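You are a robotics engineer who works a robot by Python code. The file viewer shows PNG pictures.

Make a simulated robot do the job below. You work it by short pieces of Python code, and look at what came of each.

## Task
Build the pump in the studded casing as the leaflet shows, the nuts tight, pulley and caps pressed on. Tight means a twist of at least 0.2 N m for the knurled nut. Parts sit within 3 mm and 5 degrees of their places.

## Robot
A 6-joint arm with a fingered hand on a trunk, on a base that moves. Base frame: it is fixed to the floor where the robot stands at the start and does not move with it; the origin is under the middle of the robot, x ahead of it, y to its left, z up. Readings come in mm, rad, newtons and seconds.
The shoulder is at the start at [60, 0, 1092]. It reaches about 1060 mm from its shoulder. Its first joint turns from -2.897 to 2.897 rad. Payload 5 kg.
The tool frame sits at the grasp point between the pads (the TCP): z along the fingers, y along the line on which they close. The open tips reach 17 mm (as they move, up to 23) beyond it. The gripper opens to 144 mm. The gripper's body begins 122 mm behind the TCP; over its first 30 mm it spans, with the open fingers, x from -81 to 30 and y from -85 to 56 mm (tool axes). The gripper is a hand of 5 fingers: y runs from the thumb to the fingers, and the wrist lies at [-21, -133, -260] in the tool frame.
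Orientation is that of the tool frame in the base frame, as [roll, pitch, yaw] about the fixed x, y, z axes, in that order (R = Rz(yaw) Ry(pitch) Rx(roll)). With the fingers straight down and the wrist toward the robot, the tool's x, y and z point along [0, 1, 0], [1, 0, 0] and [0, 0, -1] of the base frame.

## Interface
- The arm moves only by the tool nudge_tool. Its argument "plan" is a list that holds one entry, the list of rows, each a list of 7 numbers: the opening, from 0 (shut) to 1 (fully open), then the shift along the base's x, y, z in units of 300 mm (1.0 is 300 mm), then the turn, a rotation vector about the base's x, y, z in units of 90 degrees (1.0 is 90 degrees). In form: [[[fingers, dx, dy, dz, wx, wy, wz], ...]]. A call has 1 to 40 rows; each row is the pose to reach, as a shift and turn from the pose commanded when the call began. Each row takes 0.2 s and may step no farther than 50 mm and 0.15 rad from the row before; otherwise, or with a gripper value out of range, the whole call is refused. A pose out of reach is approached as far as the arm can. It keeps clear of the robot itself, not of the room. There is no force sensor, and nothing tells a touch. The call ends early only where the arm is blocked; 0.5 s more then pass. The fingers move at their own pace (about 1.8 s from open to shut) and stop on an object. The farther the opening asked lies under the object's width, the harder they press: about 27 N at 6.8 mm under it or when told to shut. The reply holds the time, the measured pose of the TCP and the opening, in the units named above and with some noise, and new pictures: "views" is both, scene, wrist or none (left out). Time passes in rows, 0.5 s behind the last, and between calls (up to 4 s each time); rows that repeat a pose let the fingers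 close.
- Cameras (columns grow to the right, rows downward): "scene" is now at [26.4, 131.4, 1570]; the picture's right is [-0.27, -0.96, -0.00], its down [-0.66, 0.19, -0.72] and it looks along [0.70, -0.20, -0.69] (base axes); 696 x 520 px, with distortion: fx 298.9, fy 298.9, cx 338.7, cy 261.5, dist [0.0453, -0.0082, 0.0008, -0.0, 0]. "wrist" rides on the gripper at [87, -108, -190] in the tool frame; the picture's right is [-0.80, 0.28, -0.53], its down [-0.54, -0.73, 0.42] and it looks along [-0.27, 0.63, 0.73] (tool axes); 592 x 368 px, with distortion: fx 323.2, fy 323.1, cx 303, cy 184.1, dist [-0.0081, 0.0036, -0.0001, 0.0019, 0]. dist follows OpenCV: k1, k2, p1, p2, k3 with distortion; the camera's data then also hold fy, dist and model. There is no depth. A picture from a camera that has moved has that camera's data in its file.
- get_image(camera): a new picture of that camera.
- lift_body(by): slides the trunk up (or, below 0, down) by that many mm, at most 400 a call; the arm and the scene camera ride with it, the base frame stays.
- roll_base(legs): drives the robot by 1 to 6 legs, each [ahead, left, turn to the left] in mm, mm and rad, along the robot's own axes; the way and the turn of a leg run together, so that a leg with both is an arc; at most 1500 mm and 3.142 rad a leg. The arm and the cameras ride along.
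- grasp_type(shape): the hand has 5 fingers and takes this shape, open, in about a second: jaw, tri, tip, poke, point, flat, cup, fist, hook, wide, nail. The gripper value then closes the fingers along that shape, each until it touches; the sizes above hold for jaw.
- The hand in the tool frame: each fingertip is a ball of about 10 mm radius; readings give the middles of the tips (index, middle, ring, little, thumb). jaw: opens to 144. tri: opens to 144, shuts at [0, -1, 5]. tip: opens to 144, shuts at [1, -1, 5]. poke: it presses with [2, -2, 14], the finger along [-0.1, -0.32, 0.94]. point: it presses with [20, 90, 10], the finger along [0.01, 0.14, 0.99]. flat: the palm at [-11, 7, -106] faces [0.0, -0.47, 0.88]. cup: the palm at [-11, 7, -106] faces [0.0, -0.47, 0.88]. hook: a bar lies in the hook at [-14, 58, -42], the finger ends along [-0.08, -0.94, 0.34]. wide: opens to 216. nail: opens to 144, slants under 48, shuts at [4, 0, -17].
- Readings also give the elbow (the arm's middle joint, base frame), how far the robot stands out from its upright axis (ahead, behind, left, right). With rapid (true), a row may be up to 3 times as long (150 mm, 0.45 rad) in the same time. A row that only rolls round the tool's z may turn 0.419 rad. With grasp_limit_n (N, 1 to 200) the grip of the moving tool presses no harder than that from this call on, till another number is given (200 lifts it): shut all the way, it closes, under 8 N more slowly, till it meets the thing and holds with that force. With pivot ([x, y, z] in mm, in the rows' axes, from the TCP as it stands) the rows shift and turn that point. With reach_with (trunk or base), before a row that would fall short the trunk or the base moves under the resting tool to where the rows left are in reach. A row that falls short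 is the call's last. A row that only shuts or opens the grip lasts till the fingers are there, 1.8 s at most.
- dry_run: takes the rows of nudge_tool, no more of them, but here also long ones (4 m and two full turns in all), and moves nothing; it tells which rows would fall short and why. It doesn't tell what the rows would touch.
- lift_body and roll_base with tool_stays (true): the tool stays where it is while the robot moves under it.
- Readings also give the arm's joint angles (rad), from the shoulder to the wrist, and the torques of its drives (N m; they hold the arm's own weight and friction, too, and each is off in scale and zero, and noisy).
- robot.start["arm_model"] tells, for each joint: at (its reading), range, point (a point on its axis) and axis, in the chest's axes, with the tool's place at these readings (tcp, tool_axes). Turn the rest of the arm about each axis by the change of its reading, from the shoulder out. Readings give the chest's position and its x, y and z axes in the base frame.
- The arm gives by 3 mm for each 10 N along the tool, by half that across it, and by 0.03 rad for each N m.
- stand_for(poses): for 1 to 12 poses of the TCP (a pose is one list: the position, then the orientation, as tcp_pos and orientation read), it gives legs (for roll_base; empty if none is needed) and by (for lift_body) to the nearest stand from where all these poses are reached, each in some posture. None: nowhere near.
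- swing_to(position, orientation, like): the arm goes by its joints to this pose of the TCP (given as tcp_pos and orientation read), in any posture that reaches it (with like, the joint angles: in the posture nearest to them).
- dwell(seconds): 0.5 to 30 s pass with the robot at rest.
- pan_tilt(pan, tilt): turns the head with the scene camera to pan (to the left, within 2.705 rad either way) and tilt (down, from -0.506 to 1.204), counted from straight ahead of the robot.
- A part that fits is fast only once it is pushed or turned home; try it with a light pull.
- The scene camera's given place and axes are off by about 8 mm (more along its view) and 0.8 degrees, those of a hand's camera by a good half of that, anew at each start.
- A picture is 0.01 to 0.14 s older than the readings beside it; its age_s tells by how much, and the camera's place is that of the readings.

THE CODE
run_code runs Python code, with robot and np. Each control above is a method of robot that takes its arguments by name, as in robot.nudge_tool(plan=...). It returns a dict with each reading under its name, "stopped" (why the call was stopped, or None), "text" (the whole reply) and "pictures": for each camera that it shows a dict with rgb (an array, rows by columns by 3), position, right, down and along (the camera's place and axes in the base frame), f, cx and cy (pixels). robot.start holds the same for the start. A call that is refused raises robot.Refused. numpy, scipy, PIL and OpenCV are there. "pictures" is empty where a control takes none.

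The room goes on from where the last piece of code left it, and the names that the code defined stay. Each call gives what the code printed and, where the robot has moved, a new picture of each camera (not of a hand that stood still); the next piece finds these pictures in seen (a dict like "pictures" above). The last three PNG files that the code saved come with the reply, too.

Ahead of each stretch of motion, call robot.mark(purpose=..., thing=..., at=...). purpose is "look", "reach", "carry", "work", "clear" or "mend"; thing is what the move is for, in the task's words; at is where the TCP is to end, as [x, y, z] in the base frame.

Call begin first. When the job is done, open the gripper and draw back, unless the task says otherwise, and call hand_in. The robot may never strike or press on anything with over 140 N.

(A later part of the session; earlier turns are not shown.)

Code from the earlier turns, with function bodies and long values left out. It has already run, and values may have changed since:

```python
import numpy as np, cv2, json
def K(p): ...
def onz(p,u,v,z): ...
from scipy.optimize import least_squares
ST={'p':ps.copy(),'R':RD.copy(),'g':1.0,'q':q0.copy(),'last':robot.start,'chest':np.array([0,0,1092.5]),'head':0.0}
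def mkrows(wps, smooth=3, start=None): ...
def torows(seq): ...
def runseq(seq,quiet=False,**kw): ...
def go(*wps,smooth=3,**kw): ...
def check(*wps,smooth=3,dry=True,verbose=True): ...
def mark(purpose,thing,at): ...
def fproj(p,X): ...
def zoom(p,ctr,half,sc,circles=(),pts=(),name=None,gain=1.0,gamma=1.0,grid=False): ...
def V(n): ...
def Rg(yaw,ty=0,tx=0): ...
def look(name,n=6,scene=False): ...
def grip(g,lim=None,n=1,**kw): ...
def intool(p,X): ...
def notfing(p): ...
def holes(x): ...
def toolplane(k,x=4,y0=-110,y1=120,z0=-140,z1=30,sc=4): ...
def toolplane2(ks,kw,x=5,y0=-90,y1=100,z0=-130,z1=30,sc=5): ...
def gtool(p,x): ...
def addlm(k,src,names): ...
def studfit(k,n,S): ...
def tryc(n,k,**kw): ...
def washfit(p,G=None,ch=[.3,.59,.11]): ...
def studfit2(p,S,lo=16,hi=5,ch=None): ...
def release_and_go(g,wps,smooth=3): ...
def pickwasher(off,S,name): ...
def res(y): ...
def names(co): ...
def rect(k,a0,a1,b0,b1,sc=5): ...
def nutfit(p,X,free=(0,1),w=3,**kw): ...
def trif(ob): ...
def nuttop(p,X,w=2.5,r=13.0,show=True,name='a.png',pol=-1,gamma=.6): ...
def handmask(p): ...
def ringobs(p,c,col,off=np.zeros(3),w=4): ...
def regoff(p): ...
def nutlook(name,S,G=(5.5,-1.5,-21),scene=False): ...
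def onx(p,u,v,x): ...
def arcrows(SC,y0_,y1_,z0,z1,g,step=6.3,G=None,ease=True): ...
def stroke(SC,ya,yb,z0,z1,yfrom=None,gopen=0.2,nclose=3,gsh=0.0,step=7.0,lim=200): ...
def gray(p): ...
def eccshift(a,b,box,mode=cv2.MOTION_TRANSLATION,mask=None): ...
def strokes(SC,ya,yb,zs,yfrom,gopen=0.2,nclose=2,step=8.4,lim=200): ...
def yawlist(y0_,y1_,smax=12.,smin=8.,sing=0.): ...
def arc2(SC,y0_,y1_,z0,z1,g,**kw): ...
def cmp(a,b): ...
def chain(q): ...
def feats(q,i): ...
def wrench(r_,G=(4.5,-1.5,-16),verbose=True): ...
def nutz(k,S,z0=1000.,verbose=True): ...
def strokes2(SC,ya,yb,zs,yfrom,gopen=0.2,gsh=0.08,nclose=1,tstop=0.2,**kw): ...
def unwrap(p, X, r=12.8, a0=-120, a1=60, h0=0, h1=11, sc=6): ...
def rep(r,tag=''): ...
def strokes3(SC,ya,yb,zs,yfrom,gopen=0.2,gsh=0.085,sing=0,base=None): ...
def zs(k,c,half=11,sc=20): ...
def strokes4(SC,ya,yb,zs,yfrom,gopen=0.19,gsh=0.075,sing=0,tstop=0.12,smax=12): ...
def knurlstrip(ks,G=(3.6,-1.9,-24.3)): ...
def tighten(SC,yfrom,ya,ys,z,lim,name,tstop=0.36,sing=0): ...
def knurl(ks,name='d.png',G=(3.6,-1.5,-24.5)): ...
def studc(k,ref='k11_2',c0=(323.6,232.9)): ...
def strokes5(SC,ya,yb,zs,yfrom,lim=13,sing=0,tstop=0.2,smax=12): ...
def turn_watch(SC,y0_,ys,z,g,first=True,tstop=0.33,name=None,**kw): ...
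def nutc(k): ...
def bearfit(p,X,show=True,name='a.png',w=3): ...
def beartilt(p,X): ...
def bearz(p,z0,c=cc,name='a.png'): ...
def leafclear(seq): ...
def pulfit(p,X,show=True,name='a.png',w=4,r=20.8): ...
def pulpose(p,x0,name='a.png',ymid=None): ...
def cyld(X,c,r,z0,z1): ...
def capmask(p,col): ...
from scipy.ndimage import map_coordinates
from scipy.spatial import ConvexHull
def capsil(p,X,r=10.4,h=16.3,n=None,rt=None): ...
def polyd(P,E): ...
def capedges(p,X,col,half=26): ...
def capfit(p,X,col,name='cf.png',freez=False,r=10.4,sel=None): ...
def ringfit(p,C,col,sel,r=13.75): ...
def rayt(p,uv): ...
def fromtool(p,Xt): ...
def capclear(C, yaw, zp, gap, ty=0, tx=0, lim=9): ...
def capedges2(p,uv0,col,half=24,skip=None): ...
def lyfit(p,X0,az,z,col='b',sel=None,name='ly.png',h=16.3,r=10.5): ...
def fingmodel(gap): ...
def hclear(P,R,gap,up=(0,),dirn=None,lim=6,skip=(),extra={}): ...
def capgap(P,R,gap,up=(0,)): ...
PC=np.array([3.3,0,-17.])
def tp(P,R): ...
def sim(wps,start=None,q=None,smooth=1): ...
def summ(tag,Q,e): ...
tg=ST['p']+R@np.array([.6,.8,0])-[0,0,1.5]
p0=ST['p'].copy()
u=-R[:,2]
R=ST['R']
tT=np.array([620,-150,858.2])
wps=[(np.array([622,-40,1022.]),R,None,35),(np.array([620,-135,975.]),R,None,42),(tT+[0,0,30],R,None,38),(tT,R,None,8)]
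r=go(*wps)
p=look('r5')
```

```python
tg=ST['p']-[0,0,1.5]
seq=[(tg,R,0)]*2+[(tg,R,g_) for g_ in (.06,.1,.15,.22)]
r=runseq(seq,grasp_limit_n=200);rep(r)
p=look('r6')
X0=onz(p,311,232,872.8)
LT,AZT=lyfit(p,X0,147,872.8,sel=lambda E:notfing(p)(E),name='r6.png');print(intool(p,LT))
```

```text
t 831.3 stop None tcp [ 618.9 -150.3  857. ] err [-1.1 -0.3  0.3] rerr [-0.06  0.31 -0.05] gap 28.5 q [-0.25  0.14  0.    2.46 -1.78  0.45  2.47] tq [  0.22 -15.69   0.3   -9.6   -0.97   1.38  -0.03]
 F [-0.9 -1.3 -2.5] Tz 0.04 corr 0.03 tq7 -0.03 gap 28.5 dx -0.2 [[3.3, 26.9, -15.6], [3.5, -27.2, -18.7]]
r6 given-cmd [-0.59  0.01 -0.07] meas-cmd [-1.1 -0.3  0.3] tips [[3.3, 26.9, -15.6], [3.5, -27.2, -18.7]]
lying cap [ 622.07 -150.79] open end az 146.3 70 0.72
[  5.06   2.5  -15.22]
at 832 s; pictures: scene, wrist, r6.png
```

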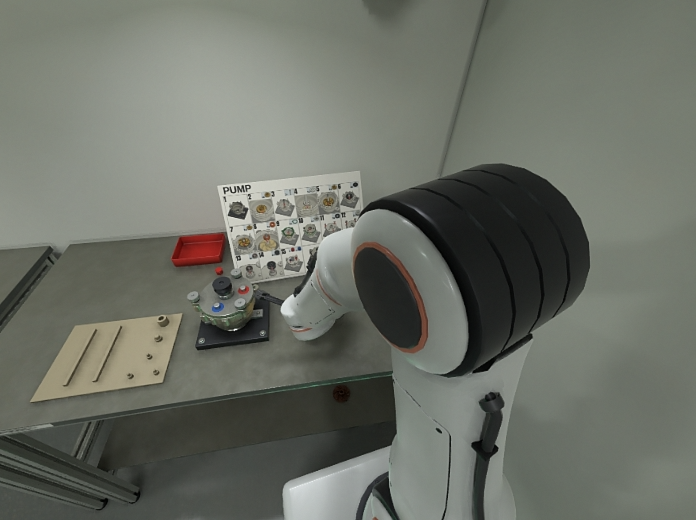

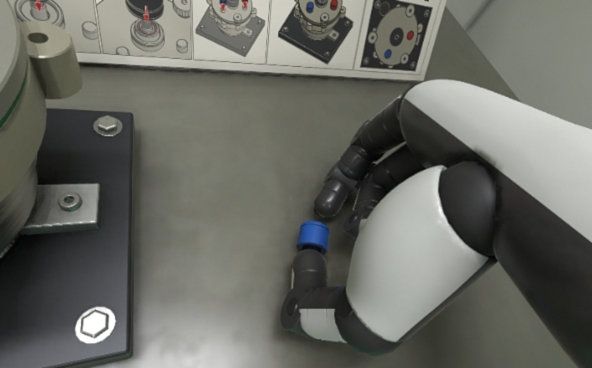

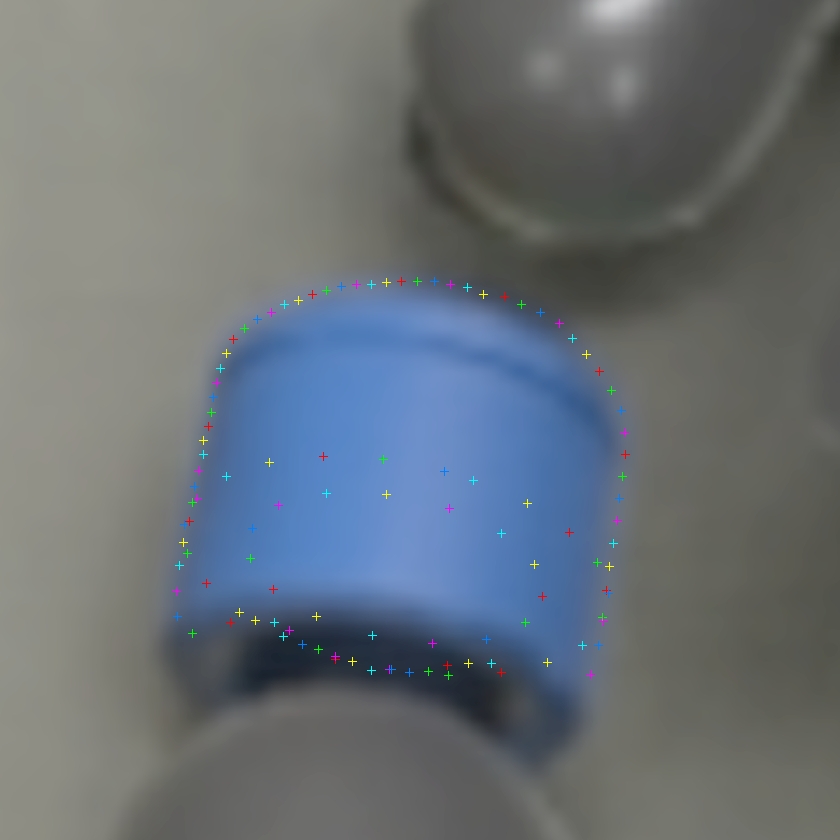

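```python
LT,AZT=lyfit(p,X0,147,872.8,sel=lambda E:notfing(p)(E)&(E[:,1]<238),name=None);print(intool(p,LT))
R2=Rg(AZT-90,27)
H=LT+[0,0,40]
for txm in (0,12,20):
    wps=[(ST['p']+[0,0,24],None,.22,12),(tp(H,Rg(-15,16,txm)),Rg(-15,16,txm),.22,20,.13),(tp(H,Rg(20,22,txm)),Rg(20,22,txm),.22,20,.13),(tp(H,R2),R2,.225,20,.13),(tp(LT+[0,0,26],R2),R2,.225,10)]
    s,Q,e=sim(wps,smooth=3);summ(str(txm),Q,e);print(leafclear(s))
    lows=[min(((F[:,:3]@R_.T+p_)[:,2]-F[:,3]).min() for F in fingmodel(31)) for p_,R_,g_ in s];print(np.round(lows))
P_=LT+[0,0,1];print([round(((F[:,:3]@R2.T+tp(P_,R2))[:,2]-F[:,3]).min()-862.3,1) for F in fingmodel(31)])
```

```text
lying cap [ 617.1 -147.7] open end az 148.5 44 0.23
[  4.25  -3.3  -15.41]
0 n 21 err 0.0 qend [ 0.23  0.55  0.    1.82 -1.91 -1.37  1.93] min|q6| 0.08 maxdq 1.52 q5 -2.22 -0.74 q7 1.17 2.69
(85, (array([ 613., -145.,  882.]), array([ -70.,   80., -100.])))
[867. 875. 884. 891. 895. 898. 901. 902. 902. 902. 902. 902. 902. 902. 902. 902. 902. 900. 895. 891. 888.]
12 n 21 err 0.0 qend [ 0.23  0.55  0.    1.82  0.46  1.37 -1.99] min|q6| 0.19 maxdq 0.97 q5 -1.78 0.68 q7 -1.99 2.47
(85, (array([ 613., -145.,  882.]), array([ -70.,   80., -100.])))
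[867. 875. 884. 890. 892. 894. 896. 897. 897. 897. 897. 897. 898. 899. 899. 900. 901. 900. 895. 891. 888.]
20 n 22 err 0.0 qend [ 0.23  0.55  0.    1.82  0.46  1.37 -1.99] min|q6| 0.24 maxdq 0.69 q5 -1.78 0.49 q7 -1.99 2.47
(82, (array([ 611., -146.,  897.]), array([ -70.,   80., -100.])))
[867. 875. 884. 889. 890. 891. 892. 893. 893. 893. 893. 893. 894. 895. 896. 898. 899. 901. 899. 895. 891. 888.]
[np.float64(2.3), np.float64(0.9), np.float64(16.3), np.float64(13.4), np.float64(12.8), np.float64(51.9)]
at 832 s; pictures: none, as the robot has not moved
```

```python
R2=Rg(57.5,27)
wps=[(ST['p']+[0,0,24],None,.22,12),(tp(H,Rg(-28,10,22)),Rg(-28,10,22),.22,20,.12),(tp(H,Rg(5,14,24)),Rg(5,14,24),.22,20,.10),(tp(H,R2),R2,.225,20,.135),(tp(LT+[0,0,27],R2),R2,.225,10)]
s,Q,e=sim(wps,smooth=3);summ('t',Q,e);print(leafclear(s))
print(np.round([min(((F[:,:3]@R_.T+p_)[:,2]-F[:,3]).min() for F in fingmodel(31)) for p_,R_,g_ in s]))
print(robot.dry_run(plan=[torows(s)])['text'][:200])
if abs(np.diff(Q,axis=0)).max()<0.6 and Q[-1][5]>0:
    mark('mend','blue cap',tp(LT,R2))
    r=runseq(s);rep(r)
    p=look('r7')
    zoom(p,(300,240),50,9,gamma=.6,grid=True,name='r7.png')
```

```text
t n 24 err 0.0 qend [ 0.23  0.55  0.    1.83  0.47  1.35 -1.98] min|q6| 0.36 maxdq 0.57 q5 -1.78 0.51 q7 -1.98 2.47
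(84, (array([ 612., -146.,  896.]), array([ -70.,   80., -100.])))
[867. 875. 884. 889. 890. 891. 892. 892. 892. 892. 892. 892. 892. 893. 894. 895. 897. 898. 899. 901. 900. 896. 891. 889.]
every row is in reach
fingertips at the last pose, as now bent (base frame): [[630.0, -126.0, 898.0], [644.0, -171.0, 937.0], [664.0, -190.0, 937.0], [679.0, -202.0, 938.0], [603.0, -171.0, 900.0]]
t 837.7 stop None tcp [ 611.5 -144.8  882.6] err [-1.57  0.34 -0.55] rerr [-0.13  0.14 -0.33] gap 28.8 q [ 0.23  0.54  0.    1.84  0.48  1.35 -1.97] tq [  0.28 -23.85   0.47 -10.     2.11   2.62  -0.1 ]
 F [ 3.3 -1.3  0.4] Tz -0.12 corr -0.06 tq7 -0.1 gap 28.8 dx -0.2 [[3.3, 26.9, -15.6], [3.5, -27.2, -18.7]]
r7 given-cmd [-1.06 -0.06 -1.2 ] meas-cmd [-1.57  0.34 -0.55] tips [[3.3, 26.9, -15.6], [3.5, -27.2, -18.7]]
at 838 s; pictures: scene, wrist, r7.png
```

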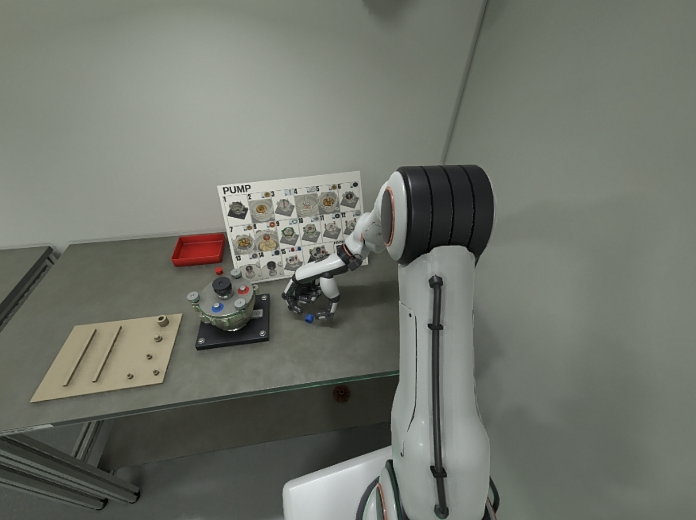

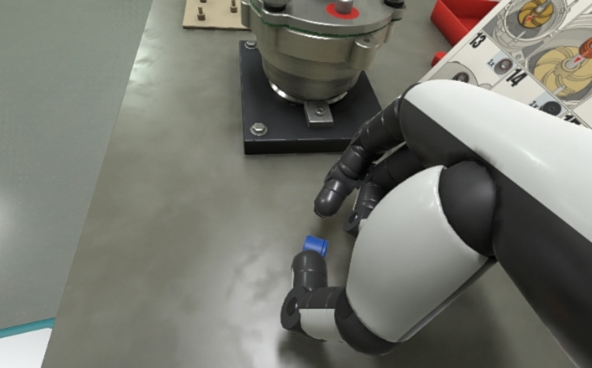

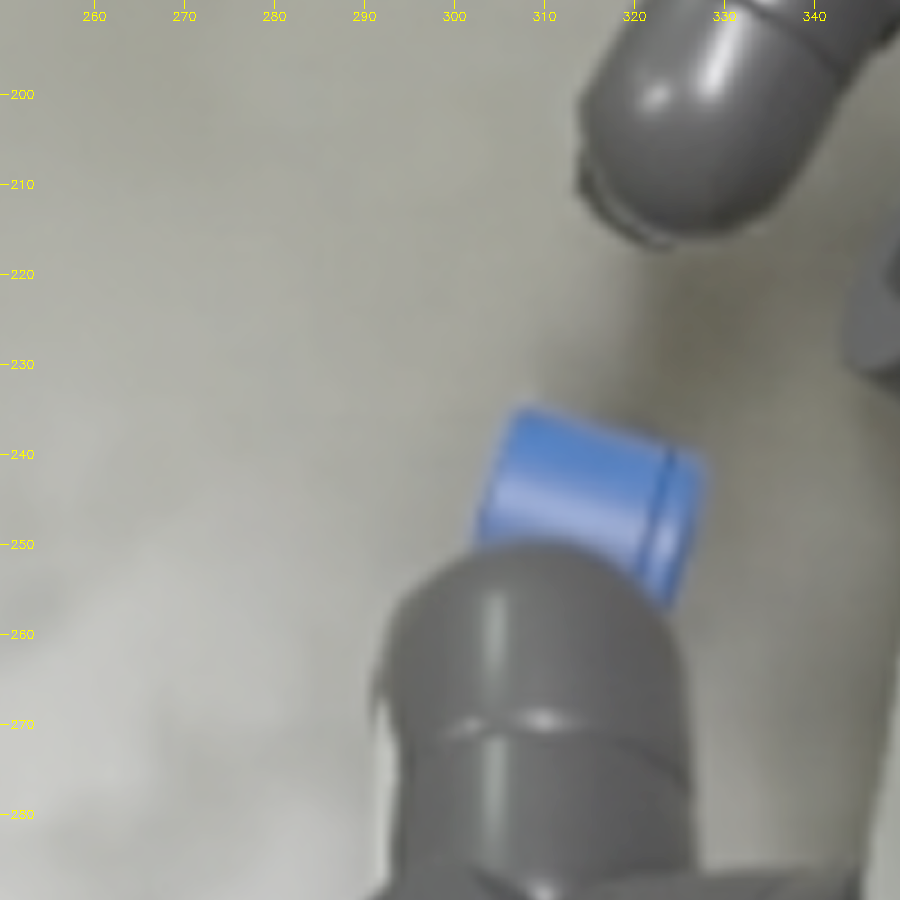

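```python
LT2,AZ2=lyfit(p,LT,148,872.8,sel=lambda E:notfing(p)(E),name='r7b.png')
print(intool(p,LT2),intool(p,LT2+[0,0,26.3]))
```

```text
lying cap [ 616.96 -146.8 ] open end az 149.9 41 0.25
[-8.98  1.18  6.34] [  2.98   1.11 -17.08]
at 838 s; pictures: r7b.png
```

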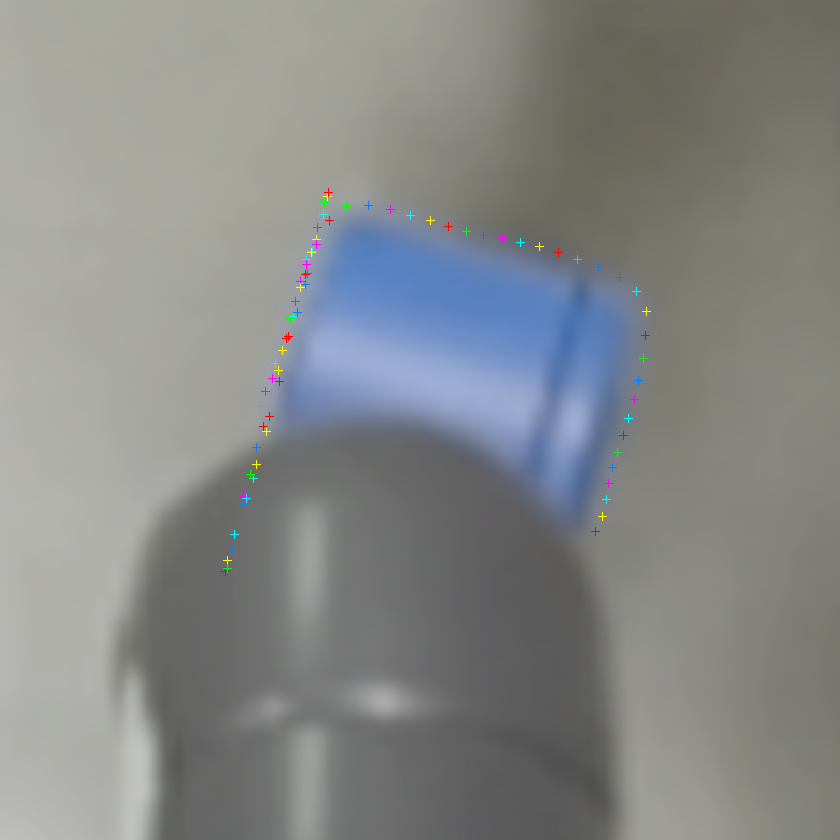

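```python
R3=Rg(59.3,27);R=ST['R']
Pc=ST['p']+R@PC
xh=np.array([np.cos(np.radians(149.3)),np.sin(np.radians(149.3)),0]);yh=np.array([np.cos(np.radians(59.3)),np.sin(np.radians(59.3)),0])
Pc=Pc-1.2*xh+1.2*yh
r=go((tp(Pc-[0,0,19],R3),R3,.225,9.5),(tp(Pc-[0,0,26.5],R3),R3,.225,3.8),smooth=1);rep(r)
p=look('r8')
LT3,AZ3=lyfit(p,LT2,149,872.8,sel=lambda E:notfing(p)(E),name='r8.png')
print(intool(p,LT3))
```

```text
t 839.2 stop None tcp [ 613.3 -144.3  856.7] err [-1.34  0.54  0.05] rerr [-0.34 -0.01 -0.01] gap 28.8 q [ 0.22  0.6   0.    1.81  0.48  1.33 -2.02] tq [ -0.22 -24.51   0.06  -9.31   1.98   2.73  -0.08]
 F [ 3.8 -0.6  1.1] Tz -0.12 corr -0.06 tq7 -0.08 gap 28.8 dx -0.2 [[3.3, 26.9, -15.6], [3.5, -27.2, -18.7]]
r8 given-cmd [-1.44  0.    0.27] meas-cmd [-1.34  0.54  0.05] tips [[3.3, 26.9, -15.6], [3.5, -27.2, -18.7]]
lying cap [ 618.49 -146.  ] open end az 148.6 61 0.33
[  2.86   1.23 -16.54]
at 839 s; pictures: scene, wrist, r8.png
```

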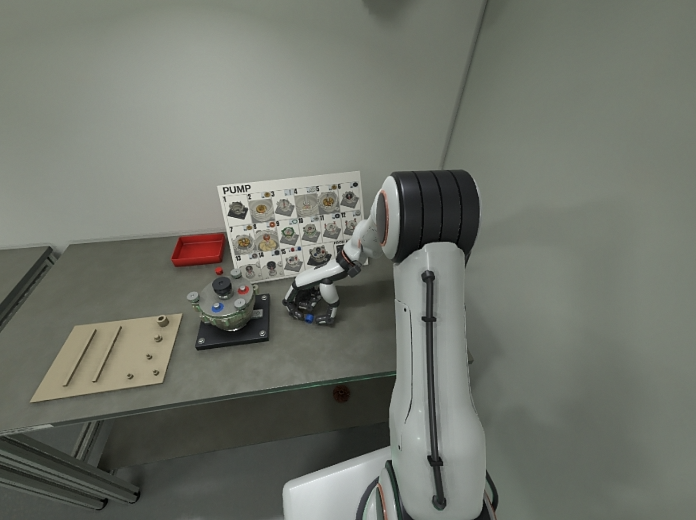

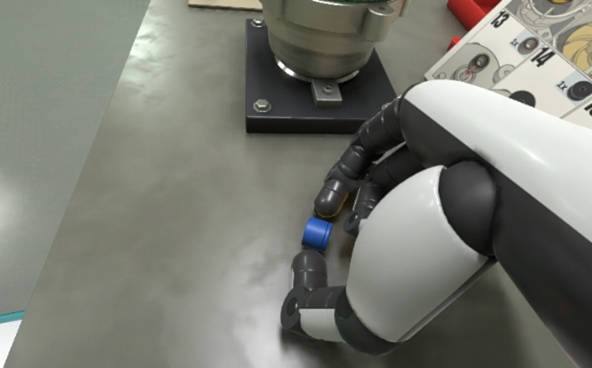

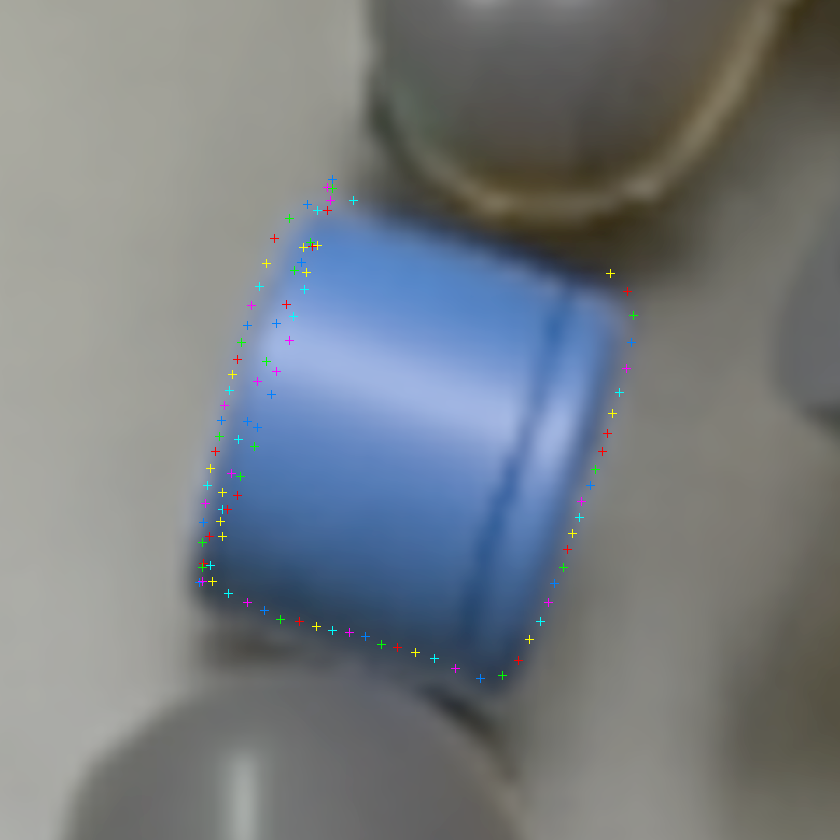

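```python
tg=ST['p']-1.3*xh+0.8*yh-[0,0,1.0]
r=go((tg,None,None,3),smooth=1)
r=grip(0,8,5);rep(r)
mark('mend','blue cap',[640,62,992])
r=go((tg+[0,0,6],None,None,3),(tg+[0,0,30],None,None,8),smooth=1);rep(r)
p=look('r9')
zoom(p,(317,232),32,14,gamma=.6,grid=True,name='r9.png');
```

```text
t 840.0 stop None tcp [ 615.9 -144.6  855.5] err [-0.26  0.22 -0.15] rerr [-0.34 -0.01 -0.01] gap 28.9 q [ 0.22  0.61  0.    1.8   0.48  1.33 -2.02] tq [  0.52 -23.71   0.31  -9.49   1.91   2.75  -0.11]
t 842.0 stop None tcp [ 615.8 -144.7  855.3] err [-0.36  0.12 -0.35] rerr [-0.34 -0.01 -0.01] gap 15.9 q [ 0.22  0.61  0.    1.8   0.48  1.33 -2.02] tq [  0.14 -23.8    0.42  -9.81   1.85   2.86  -0.05]
 F [ 4.1 -1.5  0.3] Tz -0.10 corr -0.03 tq7 -0.05 gap 15.9 dx 0.7 [[3.9, 17.1, -16.2], [3.2, -19.9, -18.3]]
t 843.5 stop None tcp [ 615.2 -145.6  885.1] err [-0.96 -0.78 -0.55] rerr [-0.27 -0.19  0.02] gap 15.9 q [ 0.22  0.55  0.    1.8   0.45  1.37 -1.99] tq [  0.08 -23.67   0.14 -10.37   1.94   2.88  -0.05]
 F [ 4.4 -1.7  0.3] Tz -0.12 corr -0.04 tq7 -0.05 gap 15.9 dx 0.7 [[3.9, 17.1, -16.2], [3.2, -19.9, -18.3]]
r9 given-cmd [ 0.46 -0.47 -0.68] meas-cmd [-0.96 -0.78 -0.55] tips [[3.9, 17.1, -16.2], [3.2, -19.9, -18.3]]
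at 843 s; pictures: scene, wrist, r9.png
```

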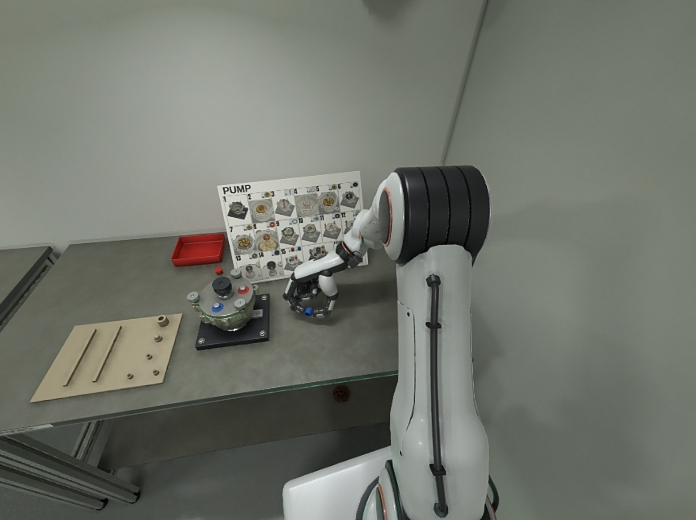

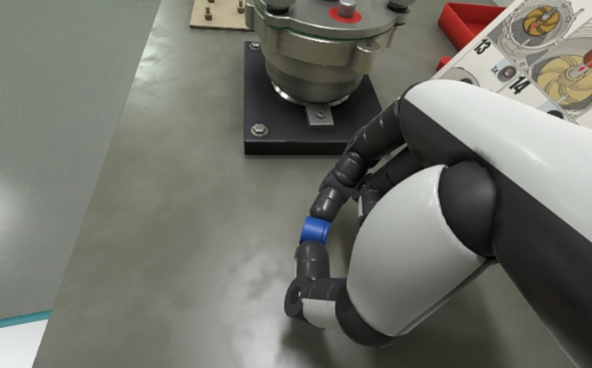

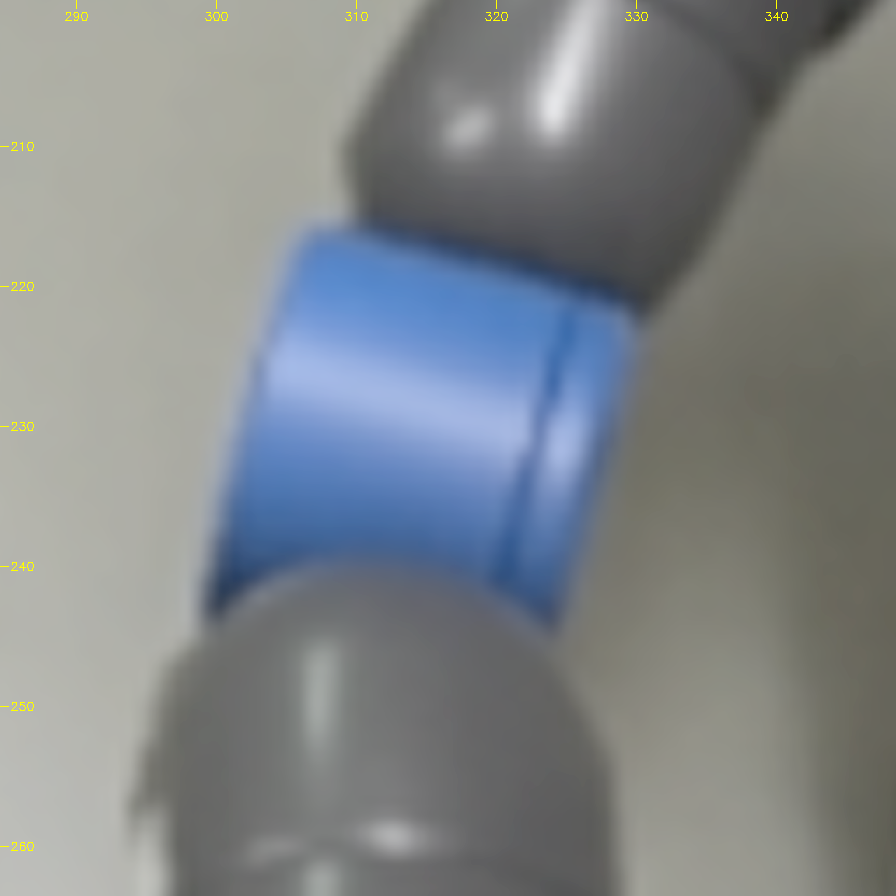

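```python
LT4,AZ4=lyfit(p,LT3+[0,0,29.5],149,872.8+29.6,sel=lambda E:notfing(p)(E),name='r9b.png',h=16.8)
CT=intool(p,LT4);AT=ST['R'].T@np.array([np.cos(np.radians(AZ4)),np.sin(np.radians(AZ4)),0]);print(CT,AT)
RN=Rg(50,-63);print('axis',RN@AT)
CBn=np.array([633.4,68.3,980.3])
def tcap(Xb,R): return np.array(Xb,float)-R@(CT+AT*8.15)
for z in (995,988): print(z,hclear(tcap([*CBn[:2],z],RN)+RN@PC,RN,16,up=(0,5,10,20,30),dirn=(0,0,1),lim=10,skip=('nb',)),hclear(tcap([*CBn[:2],z],RN)+RN@PC,RN,28,up=(0,5,10,20,30),dirn=(0,0,1),lim=10,skip=('nb',)))
for txm in (0,10,20):
    wps=[(np.array([600,-120,960.]),Rg(57,12,txm*.3),None,35),(np.array([595,-40,1045.]),Rg(54,-15,txm),None,35,.11),(np.array([615,55,1045.]),Rg(51,-50,txm*.3),None,35,.11),(tcap([*CBn[:2],1028],RN),RN,None,25),(tcap([*CBn[:2],1000],RN),RN,None,10)]
    s,Q,e=sim(wps,smooth=3);summ(str(txm),Q,e)
    cl=[min(hclear(p_+R_@PC,R_,16,lim=200).values()) for p_,R_,g_ in s];print(np.round(cl))
    print('cam',np.round([p_+R_@[90,-117,-190] for p_,R_,g_ in s][::3]).tolist())
```

```text
lying cap [ 616.98 -148.29] open end az 157.9 30 0.26
[  5.54  -2.02 -16.47] [ 0.88 -0.15  0.45]
axis [-0.1  -0.11 -0.99]
995 {'Ipul': 9.8, 'IL': 4.3} {'TF': 8.8, 'IL': 2.0}
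988 {'TF': 8.1, 'Tcov': 8.7, 'Ipul': 9.8, 'IL': -1.4, 'Icov': 6.9} {'TF': 6.6, 'Tcov': 8.7, 'IL': -4.1, 'Icov': 6.9}
0 n 21 err 0.0 qend [-0.89  0.19  0.    2.25 -2.13  1.    0.88] min|q6| 0.37 maxdq 0.52 q5 -2.13 0.56 q7 -1.99 0.88
[66. 59. 53. 48. 48. 43. 45. 49. 50. 50. 48. 46. 42. 39. 35. 26. 16. 10. 10. 10.  9.]
cam [[554.0, -242.0, 1104.0], [497.0, -189.0, 1162.0], [445.0, -108.0, 1194.0], [407.0, -28.0, 1191.0], [388.0, 47.0, 1139.0], [397.0, 99.0, 1069.0], [412.0, 105.0, 1021.0]]
10 n 21 err 0.0 qend [-0.89  0.19  0.    2.25 -2.13  1.    0.88] min|q6| 0.53 maxdq 0.34 q5 -2.13 0.47 q7 -1.99 0.88
[65. 57. 51. 45. 43. 37. 38. 43. 46. 46. 45. 43. 40. 38. 34. 26. 16. 10. 10. 10.  9.]
cam [[555.0, -241.0, 1105.0], [503.0, -180.0, 1168.0], [459.0, -90.0, 1208.0], [421.0, -8.0, 1207.0], [394.0, 57.0, 1149.0], [397.0, 100.0, 1072.0], [412.0, 105.0, 1021.0]]
20 n 21 err 0.0 qend [-0.89  0.19  0.    2.25 -2.13  1.    0.88] min|q6| 0.67 maxdq 0.27 q5 -2.13 0.45 q7 -1.99 0.88
[65. 56. 48. 42. 37. 30. 30. 36. 37. 38. 38. 38. 38. 37. 33. 26. 16. 10. 10. 10.  9.]
cam [[556.0, -240.0, 1106.0], [510.0, -170.0, 1174.0], [474.0, -70.0, 1218.0], [437.0, 14.0, 1219.0], [400.0, 66.0, 1158.0], [398.0, 102.0, 1075.0], [412.0, 105.0, 1021.0]]
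at 843 s; pictures: r9b.png
```

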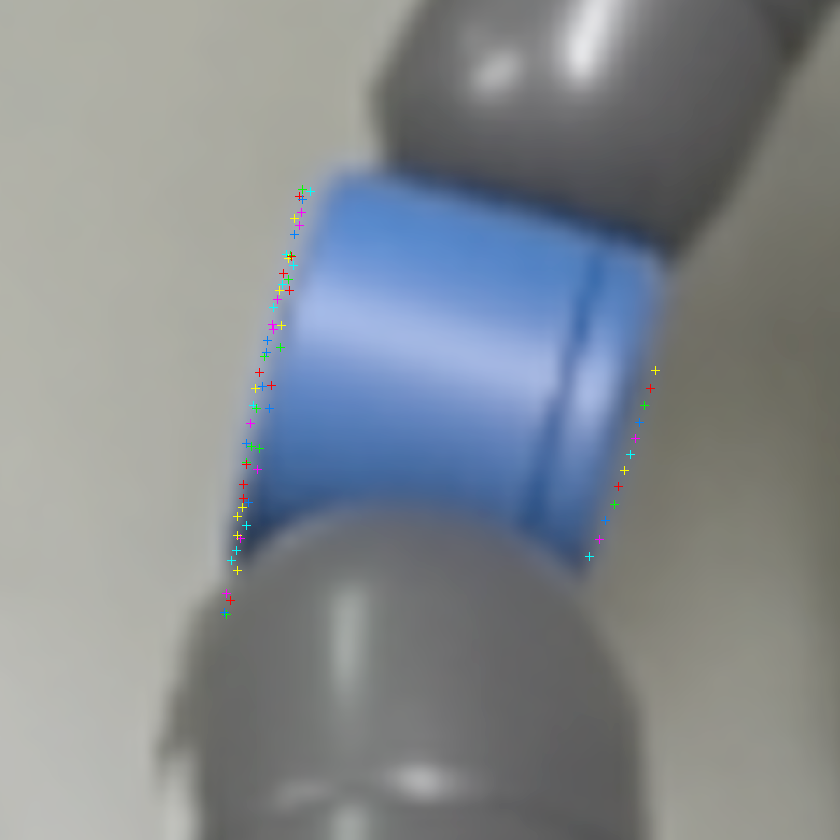

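```python
def groove(p,u0,v0,u1,v1,w=2.5):
    g_=p['rgb'].astype(float)[...,0];out=[]
    for s_ in np.linspace(0,1,14):
        u,v=u0+(u1-u0)*s_,v0+(v1-v0)*s_;t=np.arange(-w,w,.05);val=map_coordinates(g_,[v+t*.28,u+t*.96],order=3)
        val=val-np.linspace(val[0],val[-1],len(t));k=val.argmin();out.append([u+t[k]*.96,v+t[k]*.28])
    return np.array(out)
def edges3(p,uv0,col='b',half=24):
    im=p['rgb'].astype(float);m=(im[...,2]-im[...,0])*(1 if col=='b' else -1);u,v=uv0;E=[]
    for a in np.radians(np.arange(0,360,4.)):
        t=np.arange(6,half,.1);val=map_coordinates(m,[v+t*np.sin(a),u+t*np.cos(a)],order=3)
        d=np.gradient(np.convolve(val,np.ones(9)/9,'same'));d[:8]=0;d[-8:]=0;k=d.argmin()
        if d[k]<-.5: E.append([u+t[k]*np.cos(a),v+t[k]*np.sin(a)])
    return np.array(E)
def ttool(p):
    o=intool(p,np.zeros(3));M=np.array([intool(p,e*100.)-o for e in np.eye(3)]).T/100;Mi=np.linalg.inv(M)
    return lambda Xt:(np.atleast_2d(Xt)-o)@Mi.T
def toolfit(p,E,G,C0,A0,shape,freeshape=False,depth=None,name=None):
    ft=ttool(p);a=np.radians(np.arange(0,360,3.));cam=intool(p,p['position']);ray=(np.array(C0)-cam);ray/=np.linalg.norm(ray)
    b1=np.cross(ray,[0,0,1.]);b1/=np.linalg.norm(b1);b2=np.cross(ray,b1)
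    A0=np.array(A0)/np.linalg.norm(A0);c1=np.cross(A0,ray);c1/=np.linalg.norm(c1);c2=np.cross(A0,c1)
    def mod(y):
        C=np.array(C0)+b1*y[0]+b2*y[1];A=A0+c1*y[2]+c2*y[3];A/=np.linalg.norm(A)
        r_,h_,g_=y[4:7] if freeshape else shape
        e1=np.cross(A,[0,1.,0]);e1/=np.linalg.norm(e1);e2=np.cross(A,e1);ring=np.outer(np.cos(a),e1)+np.outer(np.sin(a),e2)
        T=C-A*h_/2
        uv=fproj(p,ft(np.vstack([T+ring*(r_-.9),T+A*.9+ring*r_,T+A*h_+ring*r_])));P_=uv[ConvexHull(uv).vertices]
        gr=T+A*g_+ring*r_;gr=gr[ring@ray<-.1];return C,A,P_,fproj(p,ft(gr))
    def f(y):
        C,A,P_,gu=mod(y);res=[polyd(P_,E)]
        if G is not None:
            o=np.argsort(gu[:,1]);res.append(G[:,0]-np.interp(G[:,1],gu[o,1],gu[o,0]))
        return np.concatenate(res)
    s=least_squares(f,[0,0,0,0]+(list(shape) if freeshape else []),loss='cauchy',f_scale=.2,x_scale=[1,1,.05,.05]+([1,1,1] if freeshape else []))
    C,A,P_,gu=mod(s.x);print('C',C.round(2),'A',A.round(3),'shape',s.x[4:].round(2),np.median(abs(s.fun)).round(2))
    if name: zoom(p,ft(C)[0],28,15,pts=list(P_[::4])+list(gu[::4]),gamma=.6,name=name)
    return C,A,s.x[4:]
v8=V('w:r8');v9=V('w:r9')
c8=fproj(v8,LT3);E8=edges3(v8,c8);G8=groove(v8,c8[0]+10.3,c8[1]-8,c8[0]+4.6,c8[1]+12)
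C8,A8,shp=toolfit(v8,E8,G8,intool(v8,LT3),[.891,0,.454],(10.5,16.5,3),True,name='f8.png')
E9=edges3(v9,(315,231));E9=E9[(E9[:,1]<238.5)|(E9[:,0]>323.3)&(E9[:,1]<243)|(E9[:,0]<301)&(E9[:,1]<241)];G9=groove(v9,325.3,222.5,320.9,240)
C9,A9,_=toolfit(v9,E9,G9,[3.6,-.8,-17],[.891,0,.454],tuple(shp),name='f9.png')
print(np.degrees(np.arccos(A8@A9)))
```

```text
C [  3.4    1.43 -16.4 ] A [0.89 0.01 0.46] shape [ 9.02 16.82  3.13] 0.17
C [  5.42   0.56 -17.  ] A [ 0.87 -0.02  0.49] shape [] 0.14
2.304415387932331
at 843 s; pictures: f8.png, f9.png
```

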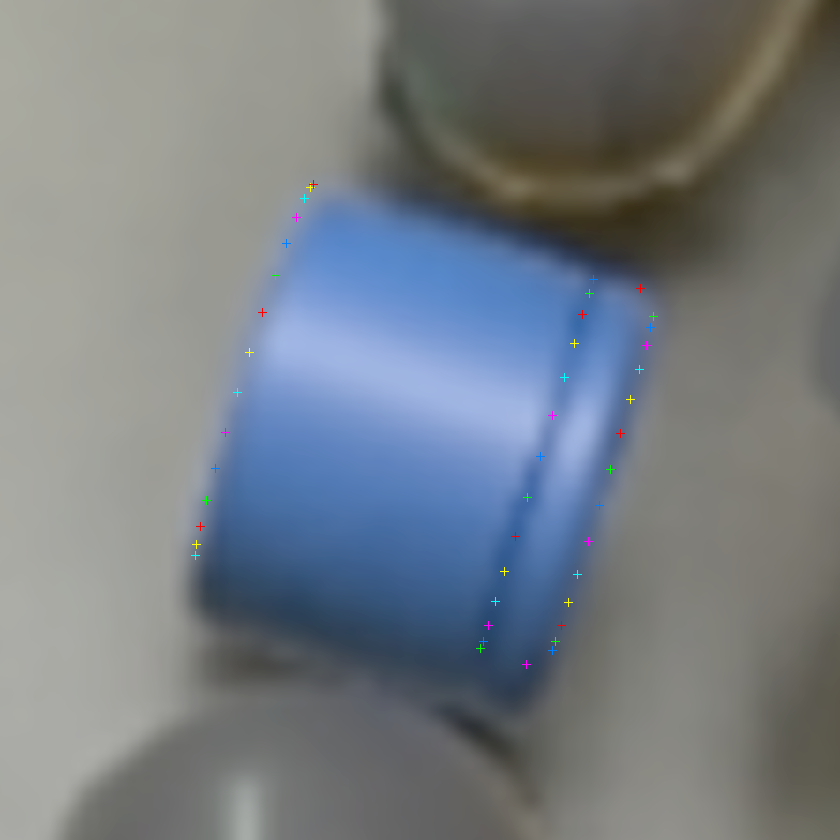

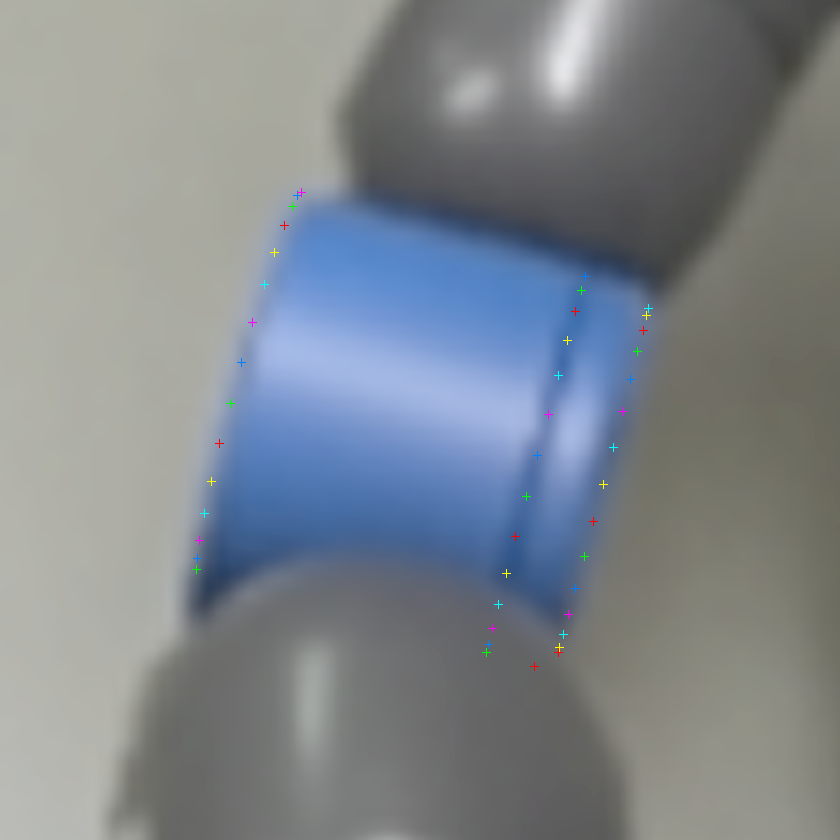

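```python
CT=np.array([4.95,-.2,-17.1]);AT=np.array([.878,-.01,.478]);AT/=np.linalg.norm(AT)
for yaw in (50,55,58,61,64,68):
    RN=Rg(yaw,-61.5)
    print(yaw,(RN@AT).round(2),[hclear(tcap([*CBn[:2],z],RN)+RN@PC,RN,g_,up=(0,5,10,20,30),dirn=(0,0,1),lim=10,skip=('nb','cov')) for z,g_ in ((988,16),(988,26))])
def blob(v,uv,R_=7):
    g_=v['rgb'].astype(float).mean(2);u,w_=uv
    for i in range(3):
        x0,y0=int(round(u))-12,int(round(w_))-12;s_=g_[y0:y0+25,x0:x0+25];m=np.clip(s_-np.percentile(s_,30)-25,0,40);yy,xx=np.mgrid[0:25,0:25];u,w_=x0+(m*xx).sum()/m.sum(),y0+(m*yy).sum()/m.sum()
    return u,w_
for n,uvs in (('p13',[(187,205),(160,354)]),('q14',[(201,207),(198,354)]),('p7',[(192,192),(162,360)])):
    v=V('w:'+n);print(n,[onz(v,*blob(v,uv),880).round(1) for uv in uvs])
```

```text
50 [-0.01 -0.01 -1.  ] [{'TF': 6.8, 'Ipul': 8.8, 'IL': -0.4}, {'TF': 5.8, 'IL': -2.7}]
55 [-0.   -0.01 -1.  ] [{'TF': 2.9, 'IL': 3.0}, {'TF': 1.7, 'IL': 0.6}]
58 [-0.   -0.01 -1.  ] [{'TF': 0.7, 'IL': 5.4}, {'TF': -0.8, 'IL': 2.9}]
61 [-0.   -0.01 -1.  ] [{'TF': -1.6, 'IL': 7.7}, {'TF': -3.3, 'IL': 5.2}]
64 [-0.   -0.01 -1.  ] [{'TF': -3.7}, {'TF': -5.8, 'IL': 7.5}]
68 [-0.   -0.01 -1.  ] [{'TF': -6.4}, {'TF': -8.8}]
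p13 [array([622.2, 136.8, 880. ]), array([600.8, -18.2, 880. ])]
q14 [array([620.9, 134.5, 880. ]), array([598.8, -18.3, 880. ])]
Traceback (most recent call last):
  File "code326", line 11, in <module>
    v=V('w:'+n);print(n,[onz(v,*blob(v,uv),880).round(1) for uv in uvs])
                                ~~~~^^^^^^
  File "code326", line 8, in blob
    x0,y0=int(round(u))-12,int(round(w_))-12;s_=g_[y0:y0+25,x0:x0+25];m=np.clip(s_-np.percentile(s_,30)-25,0,40);yy,xx=np.mgrid[0:25,0:25];u,w_=x0+(m*xx).sum()/m.sum(),y0+(m*yy).sum()/m.sum()
                                                                                                                                                    ~^~~
ValueError: operands could not be broadcast together with shapes (20,25) (25,25)
at 843 s; pictures: none, as the robot has not moved
```

```python
RN=Rg(54,-61.5);CBn=np.array([633.5,68.6,980.3]);txm=14
wps=[(np.array([600,-120,960.]),Rg(57,12,txm*.3),None,35),(np.array([595,-40,1048.]),Rg(55,-15,txm),None,35,.11),(np.array([615,55,1045.]),Rg(54,-50,txm*.3),None,35,.11),(tcap([*CBn[:2],1026],RN),RN,None,22),(tcap([*CBn[:2],1001],RN),RN,None,8.5)]
s,Q,e=sim(wps,smooth=3);summ(str(txm),Q,e)
print(np.round([min(hclear(p_+R_@PC,R_,16,lim=200).values()) for p_,R_,g_ in s]))
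t_=robot.dry_run(plan=[torows(s)])['text'];print(t_[:300])
if t_.startswith('every row'):
    mark('mend','blue cap',tcap([*CBn[:2],988],RN))
    r=runseq(s);rep(r)
    p=look('r10',scene=True)
    zoom(p,(305,232),60,8,gamma=.6,grid=True,name='r10.png',circles=[(CBn,13.75),(CBn+[0,0,11],7),(CBn,7)])
```

```text
14 n 21 err 0.0 qend [-0.86  0.14  0.    2.3  -2.19  0.9   0.95] min|q6| 0.56 maxdq 0.31 q5 -2.19 0.46 q7 -1.99 0.95
[65. 57. 50. 44. 41. 35. 36. 43. 46. 47. 45. 43. 41. 39. 35. 26. 16. 10. 10. 10. 10.]
every row is in reach
fingertips at the last pose, as now bent (base frame): [[644.0, 82.0, 1009.0], [591.0, 96.0, 1055.0], [591.0, 91.0, 1081.0], [591.0, 89.0, 1098.0], [621.0, 53.0, 1011.0]]
t 848.6 stop None tcp [ 646.5   59.4 1004.2] err [-1.23  0.79 -1.14] rerr [-0.04  0.06  0.37] gap 13.9 q [-0.85  0.13  0.    2.31 -2.2   0.89  0.95] tq [  0.58 -18.15   0.43 -11.54  -1.74   2.25   0.14]
 F [-5.6 -7.5 -6.8] Tz 0.43 corr 0.33 tq7 0.14 gap 13.9 dx 1.6 [[3.9, 17.1, -16.2], [2.3, -20.1, -18.0]]
r10 given-cmd [-1.31  0.76  0.32] meas-cmd [-1.23  0.79 -1.14] tips [[3.9, 17.1, -16.2], [2.3, -20.1, -18.0]]
at 849 s; pictures: scene, wrist, r10.png
```

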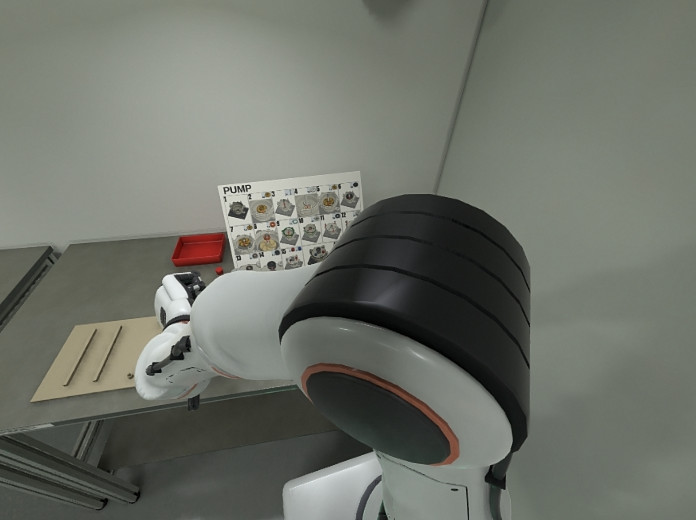

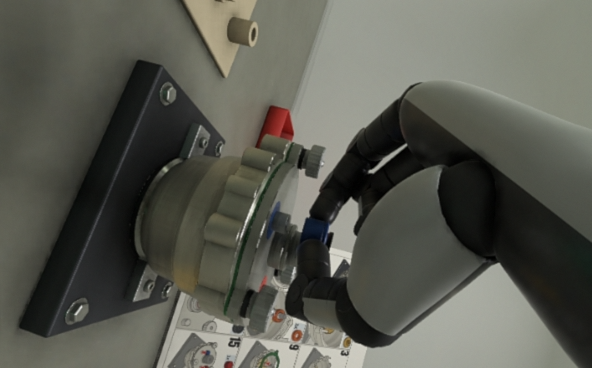

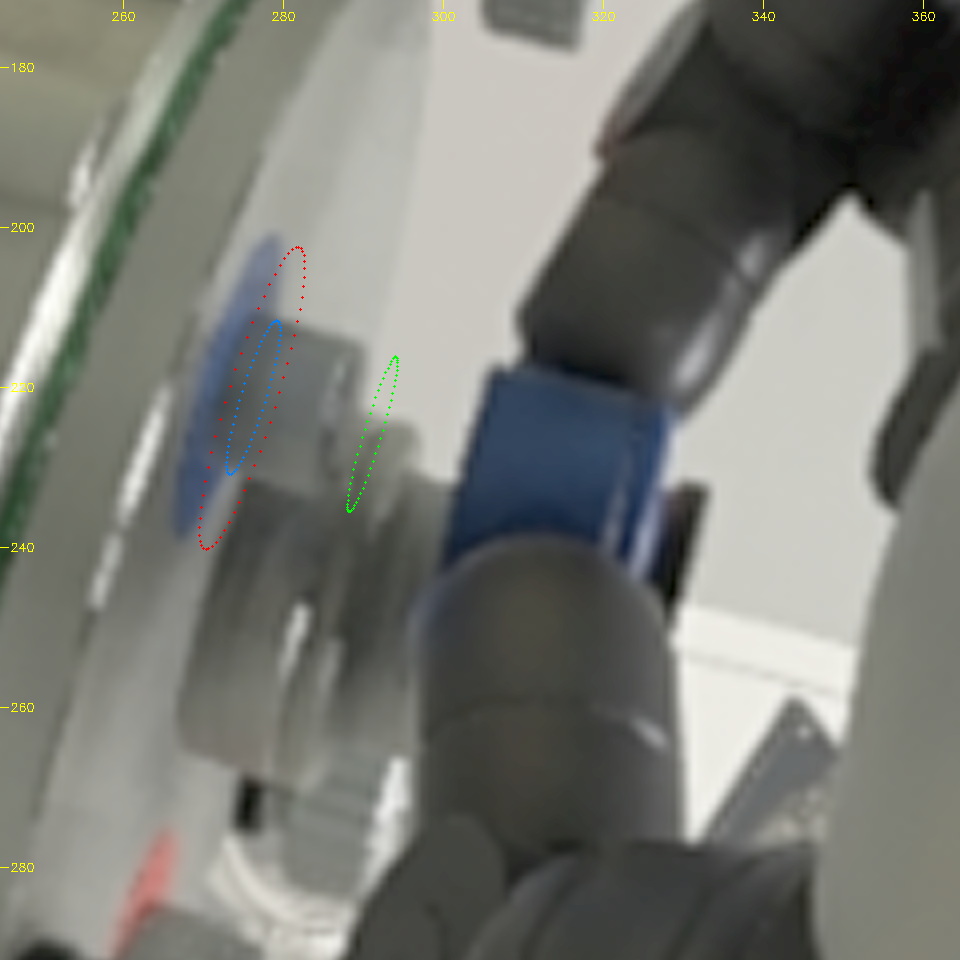

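```python
zoom(p,(298,225),(40,28),14,gamma=.5,gain=1.3,grid=True,name='r10b.png')
def lineedge(p,a,b,w=2.5,ch=(.3,.59,.11),n=10):
    g_=p['rgb'].astype(float)@np.array(ch);a=np.array(a,float);b=np.array(b,float);d=(b-a)/np.linalg.norm(b-a);nn=np.array([-d[1],d[0]]);out=[]
    for s_ in np.linspace(0,1,n):
        c=a+(b-a)*s_;t=np.arange(-w,w,.05);val=map_coordinates(g_,[c[1]+t*nn[1],c[0]+t*nn[0]],order=3);k=abs(np.gradient(val)).argmax();out.append(c+nn*t[k])
    return np.array(out)
vd=fproj(p,CBn+[0,0,30])-fproj(p,CBn);sc=np.linalg.norm(vd)/30;vd/=np.linalg.norm(vd);ld=np.array([-vd[1],vd[0]]);print(vd,sc)
for nm,a,b,ch in (('nip up',(281,212),(289,214.2),(.3,.59,.11)),('nip top',(289.5,216),(288.6,221),(.3,.59,.11)),('cap up',(311,218.3),(327,222),(-1,0,1)),('cap bot',(305.3,220),(301.5,232),(.3,.59,.11)),('cap top',(328.8,225),(327.3,231),(.3,.59,.11))):
    E=lineedge(p,a,b,ch=ch);print(nm,'V',(E@vd).round(1),'L',(E@ld).round(1))
m=capmask(p,'b');yy,xx=np.mgrid[195:245,260:286];w_=np.clip(m[195:245,260:286]-.15,0,.3);Lr=(xx*ld[0]+yy*ld[1]);Vr=xx*vd[0]+yy*vd[1]
print('ring L range',Lr[w_>.1].min(),Lr[w_>.1].max(),'V',Vr[w_>.1].min(),Vr[w_>.1].max())
print('pred ring',fproj(p,CBn)@vd,fproj(p,CBn)@ld)
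```

```text
[0.96 0.29] 1.4296709553145006
nip up V [330.8 331.7 332.6 333.5 334.5 335.4 336.3 337.2 338.1 339.1] L [120.1 120.2 120.2 120.1 120.1 120.2 120.1 119.9 119.9 120. ]
nip top V [341.  341.1 341.3 341.5 341.6 341.8 341.9 341.9 342.1 342.1] L [121.6 122.1 122.7 123.2 123.8 124.3 124.9 125.5 126.  126.6]
cap up V [361.3 363.1 364.9 366.8 368.7 370.4 372.3 374.1 375.9 377.7] L [117.1 117.5 116.7 117.5 118.2 117.1 117.6 117.1 116.9 116.2]
cap bot V [355.8 355.9 355.9 355.9 355.8 355.8 356.  355.8 356.1 356.1] L [120.9 122.3 123.7 125.1 126.5 127.9 129.3 130.7 132.1 133.5]
cap top V [380.1 380.1 380.2 380.4 380.5 380.6 380.5 380.5 380.6 380.7] L [118.8 119.5 120.2 120.9 121.5 122.2 122.9 123.6 124.3 125. ]
ring L range 113.60247074054038 148.37715644489498 V 321.727600355195 327.7414504600663
pred ring 328.9345436773634 130.5573665794245
at 849 s; pictures: r10b.png
```

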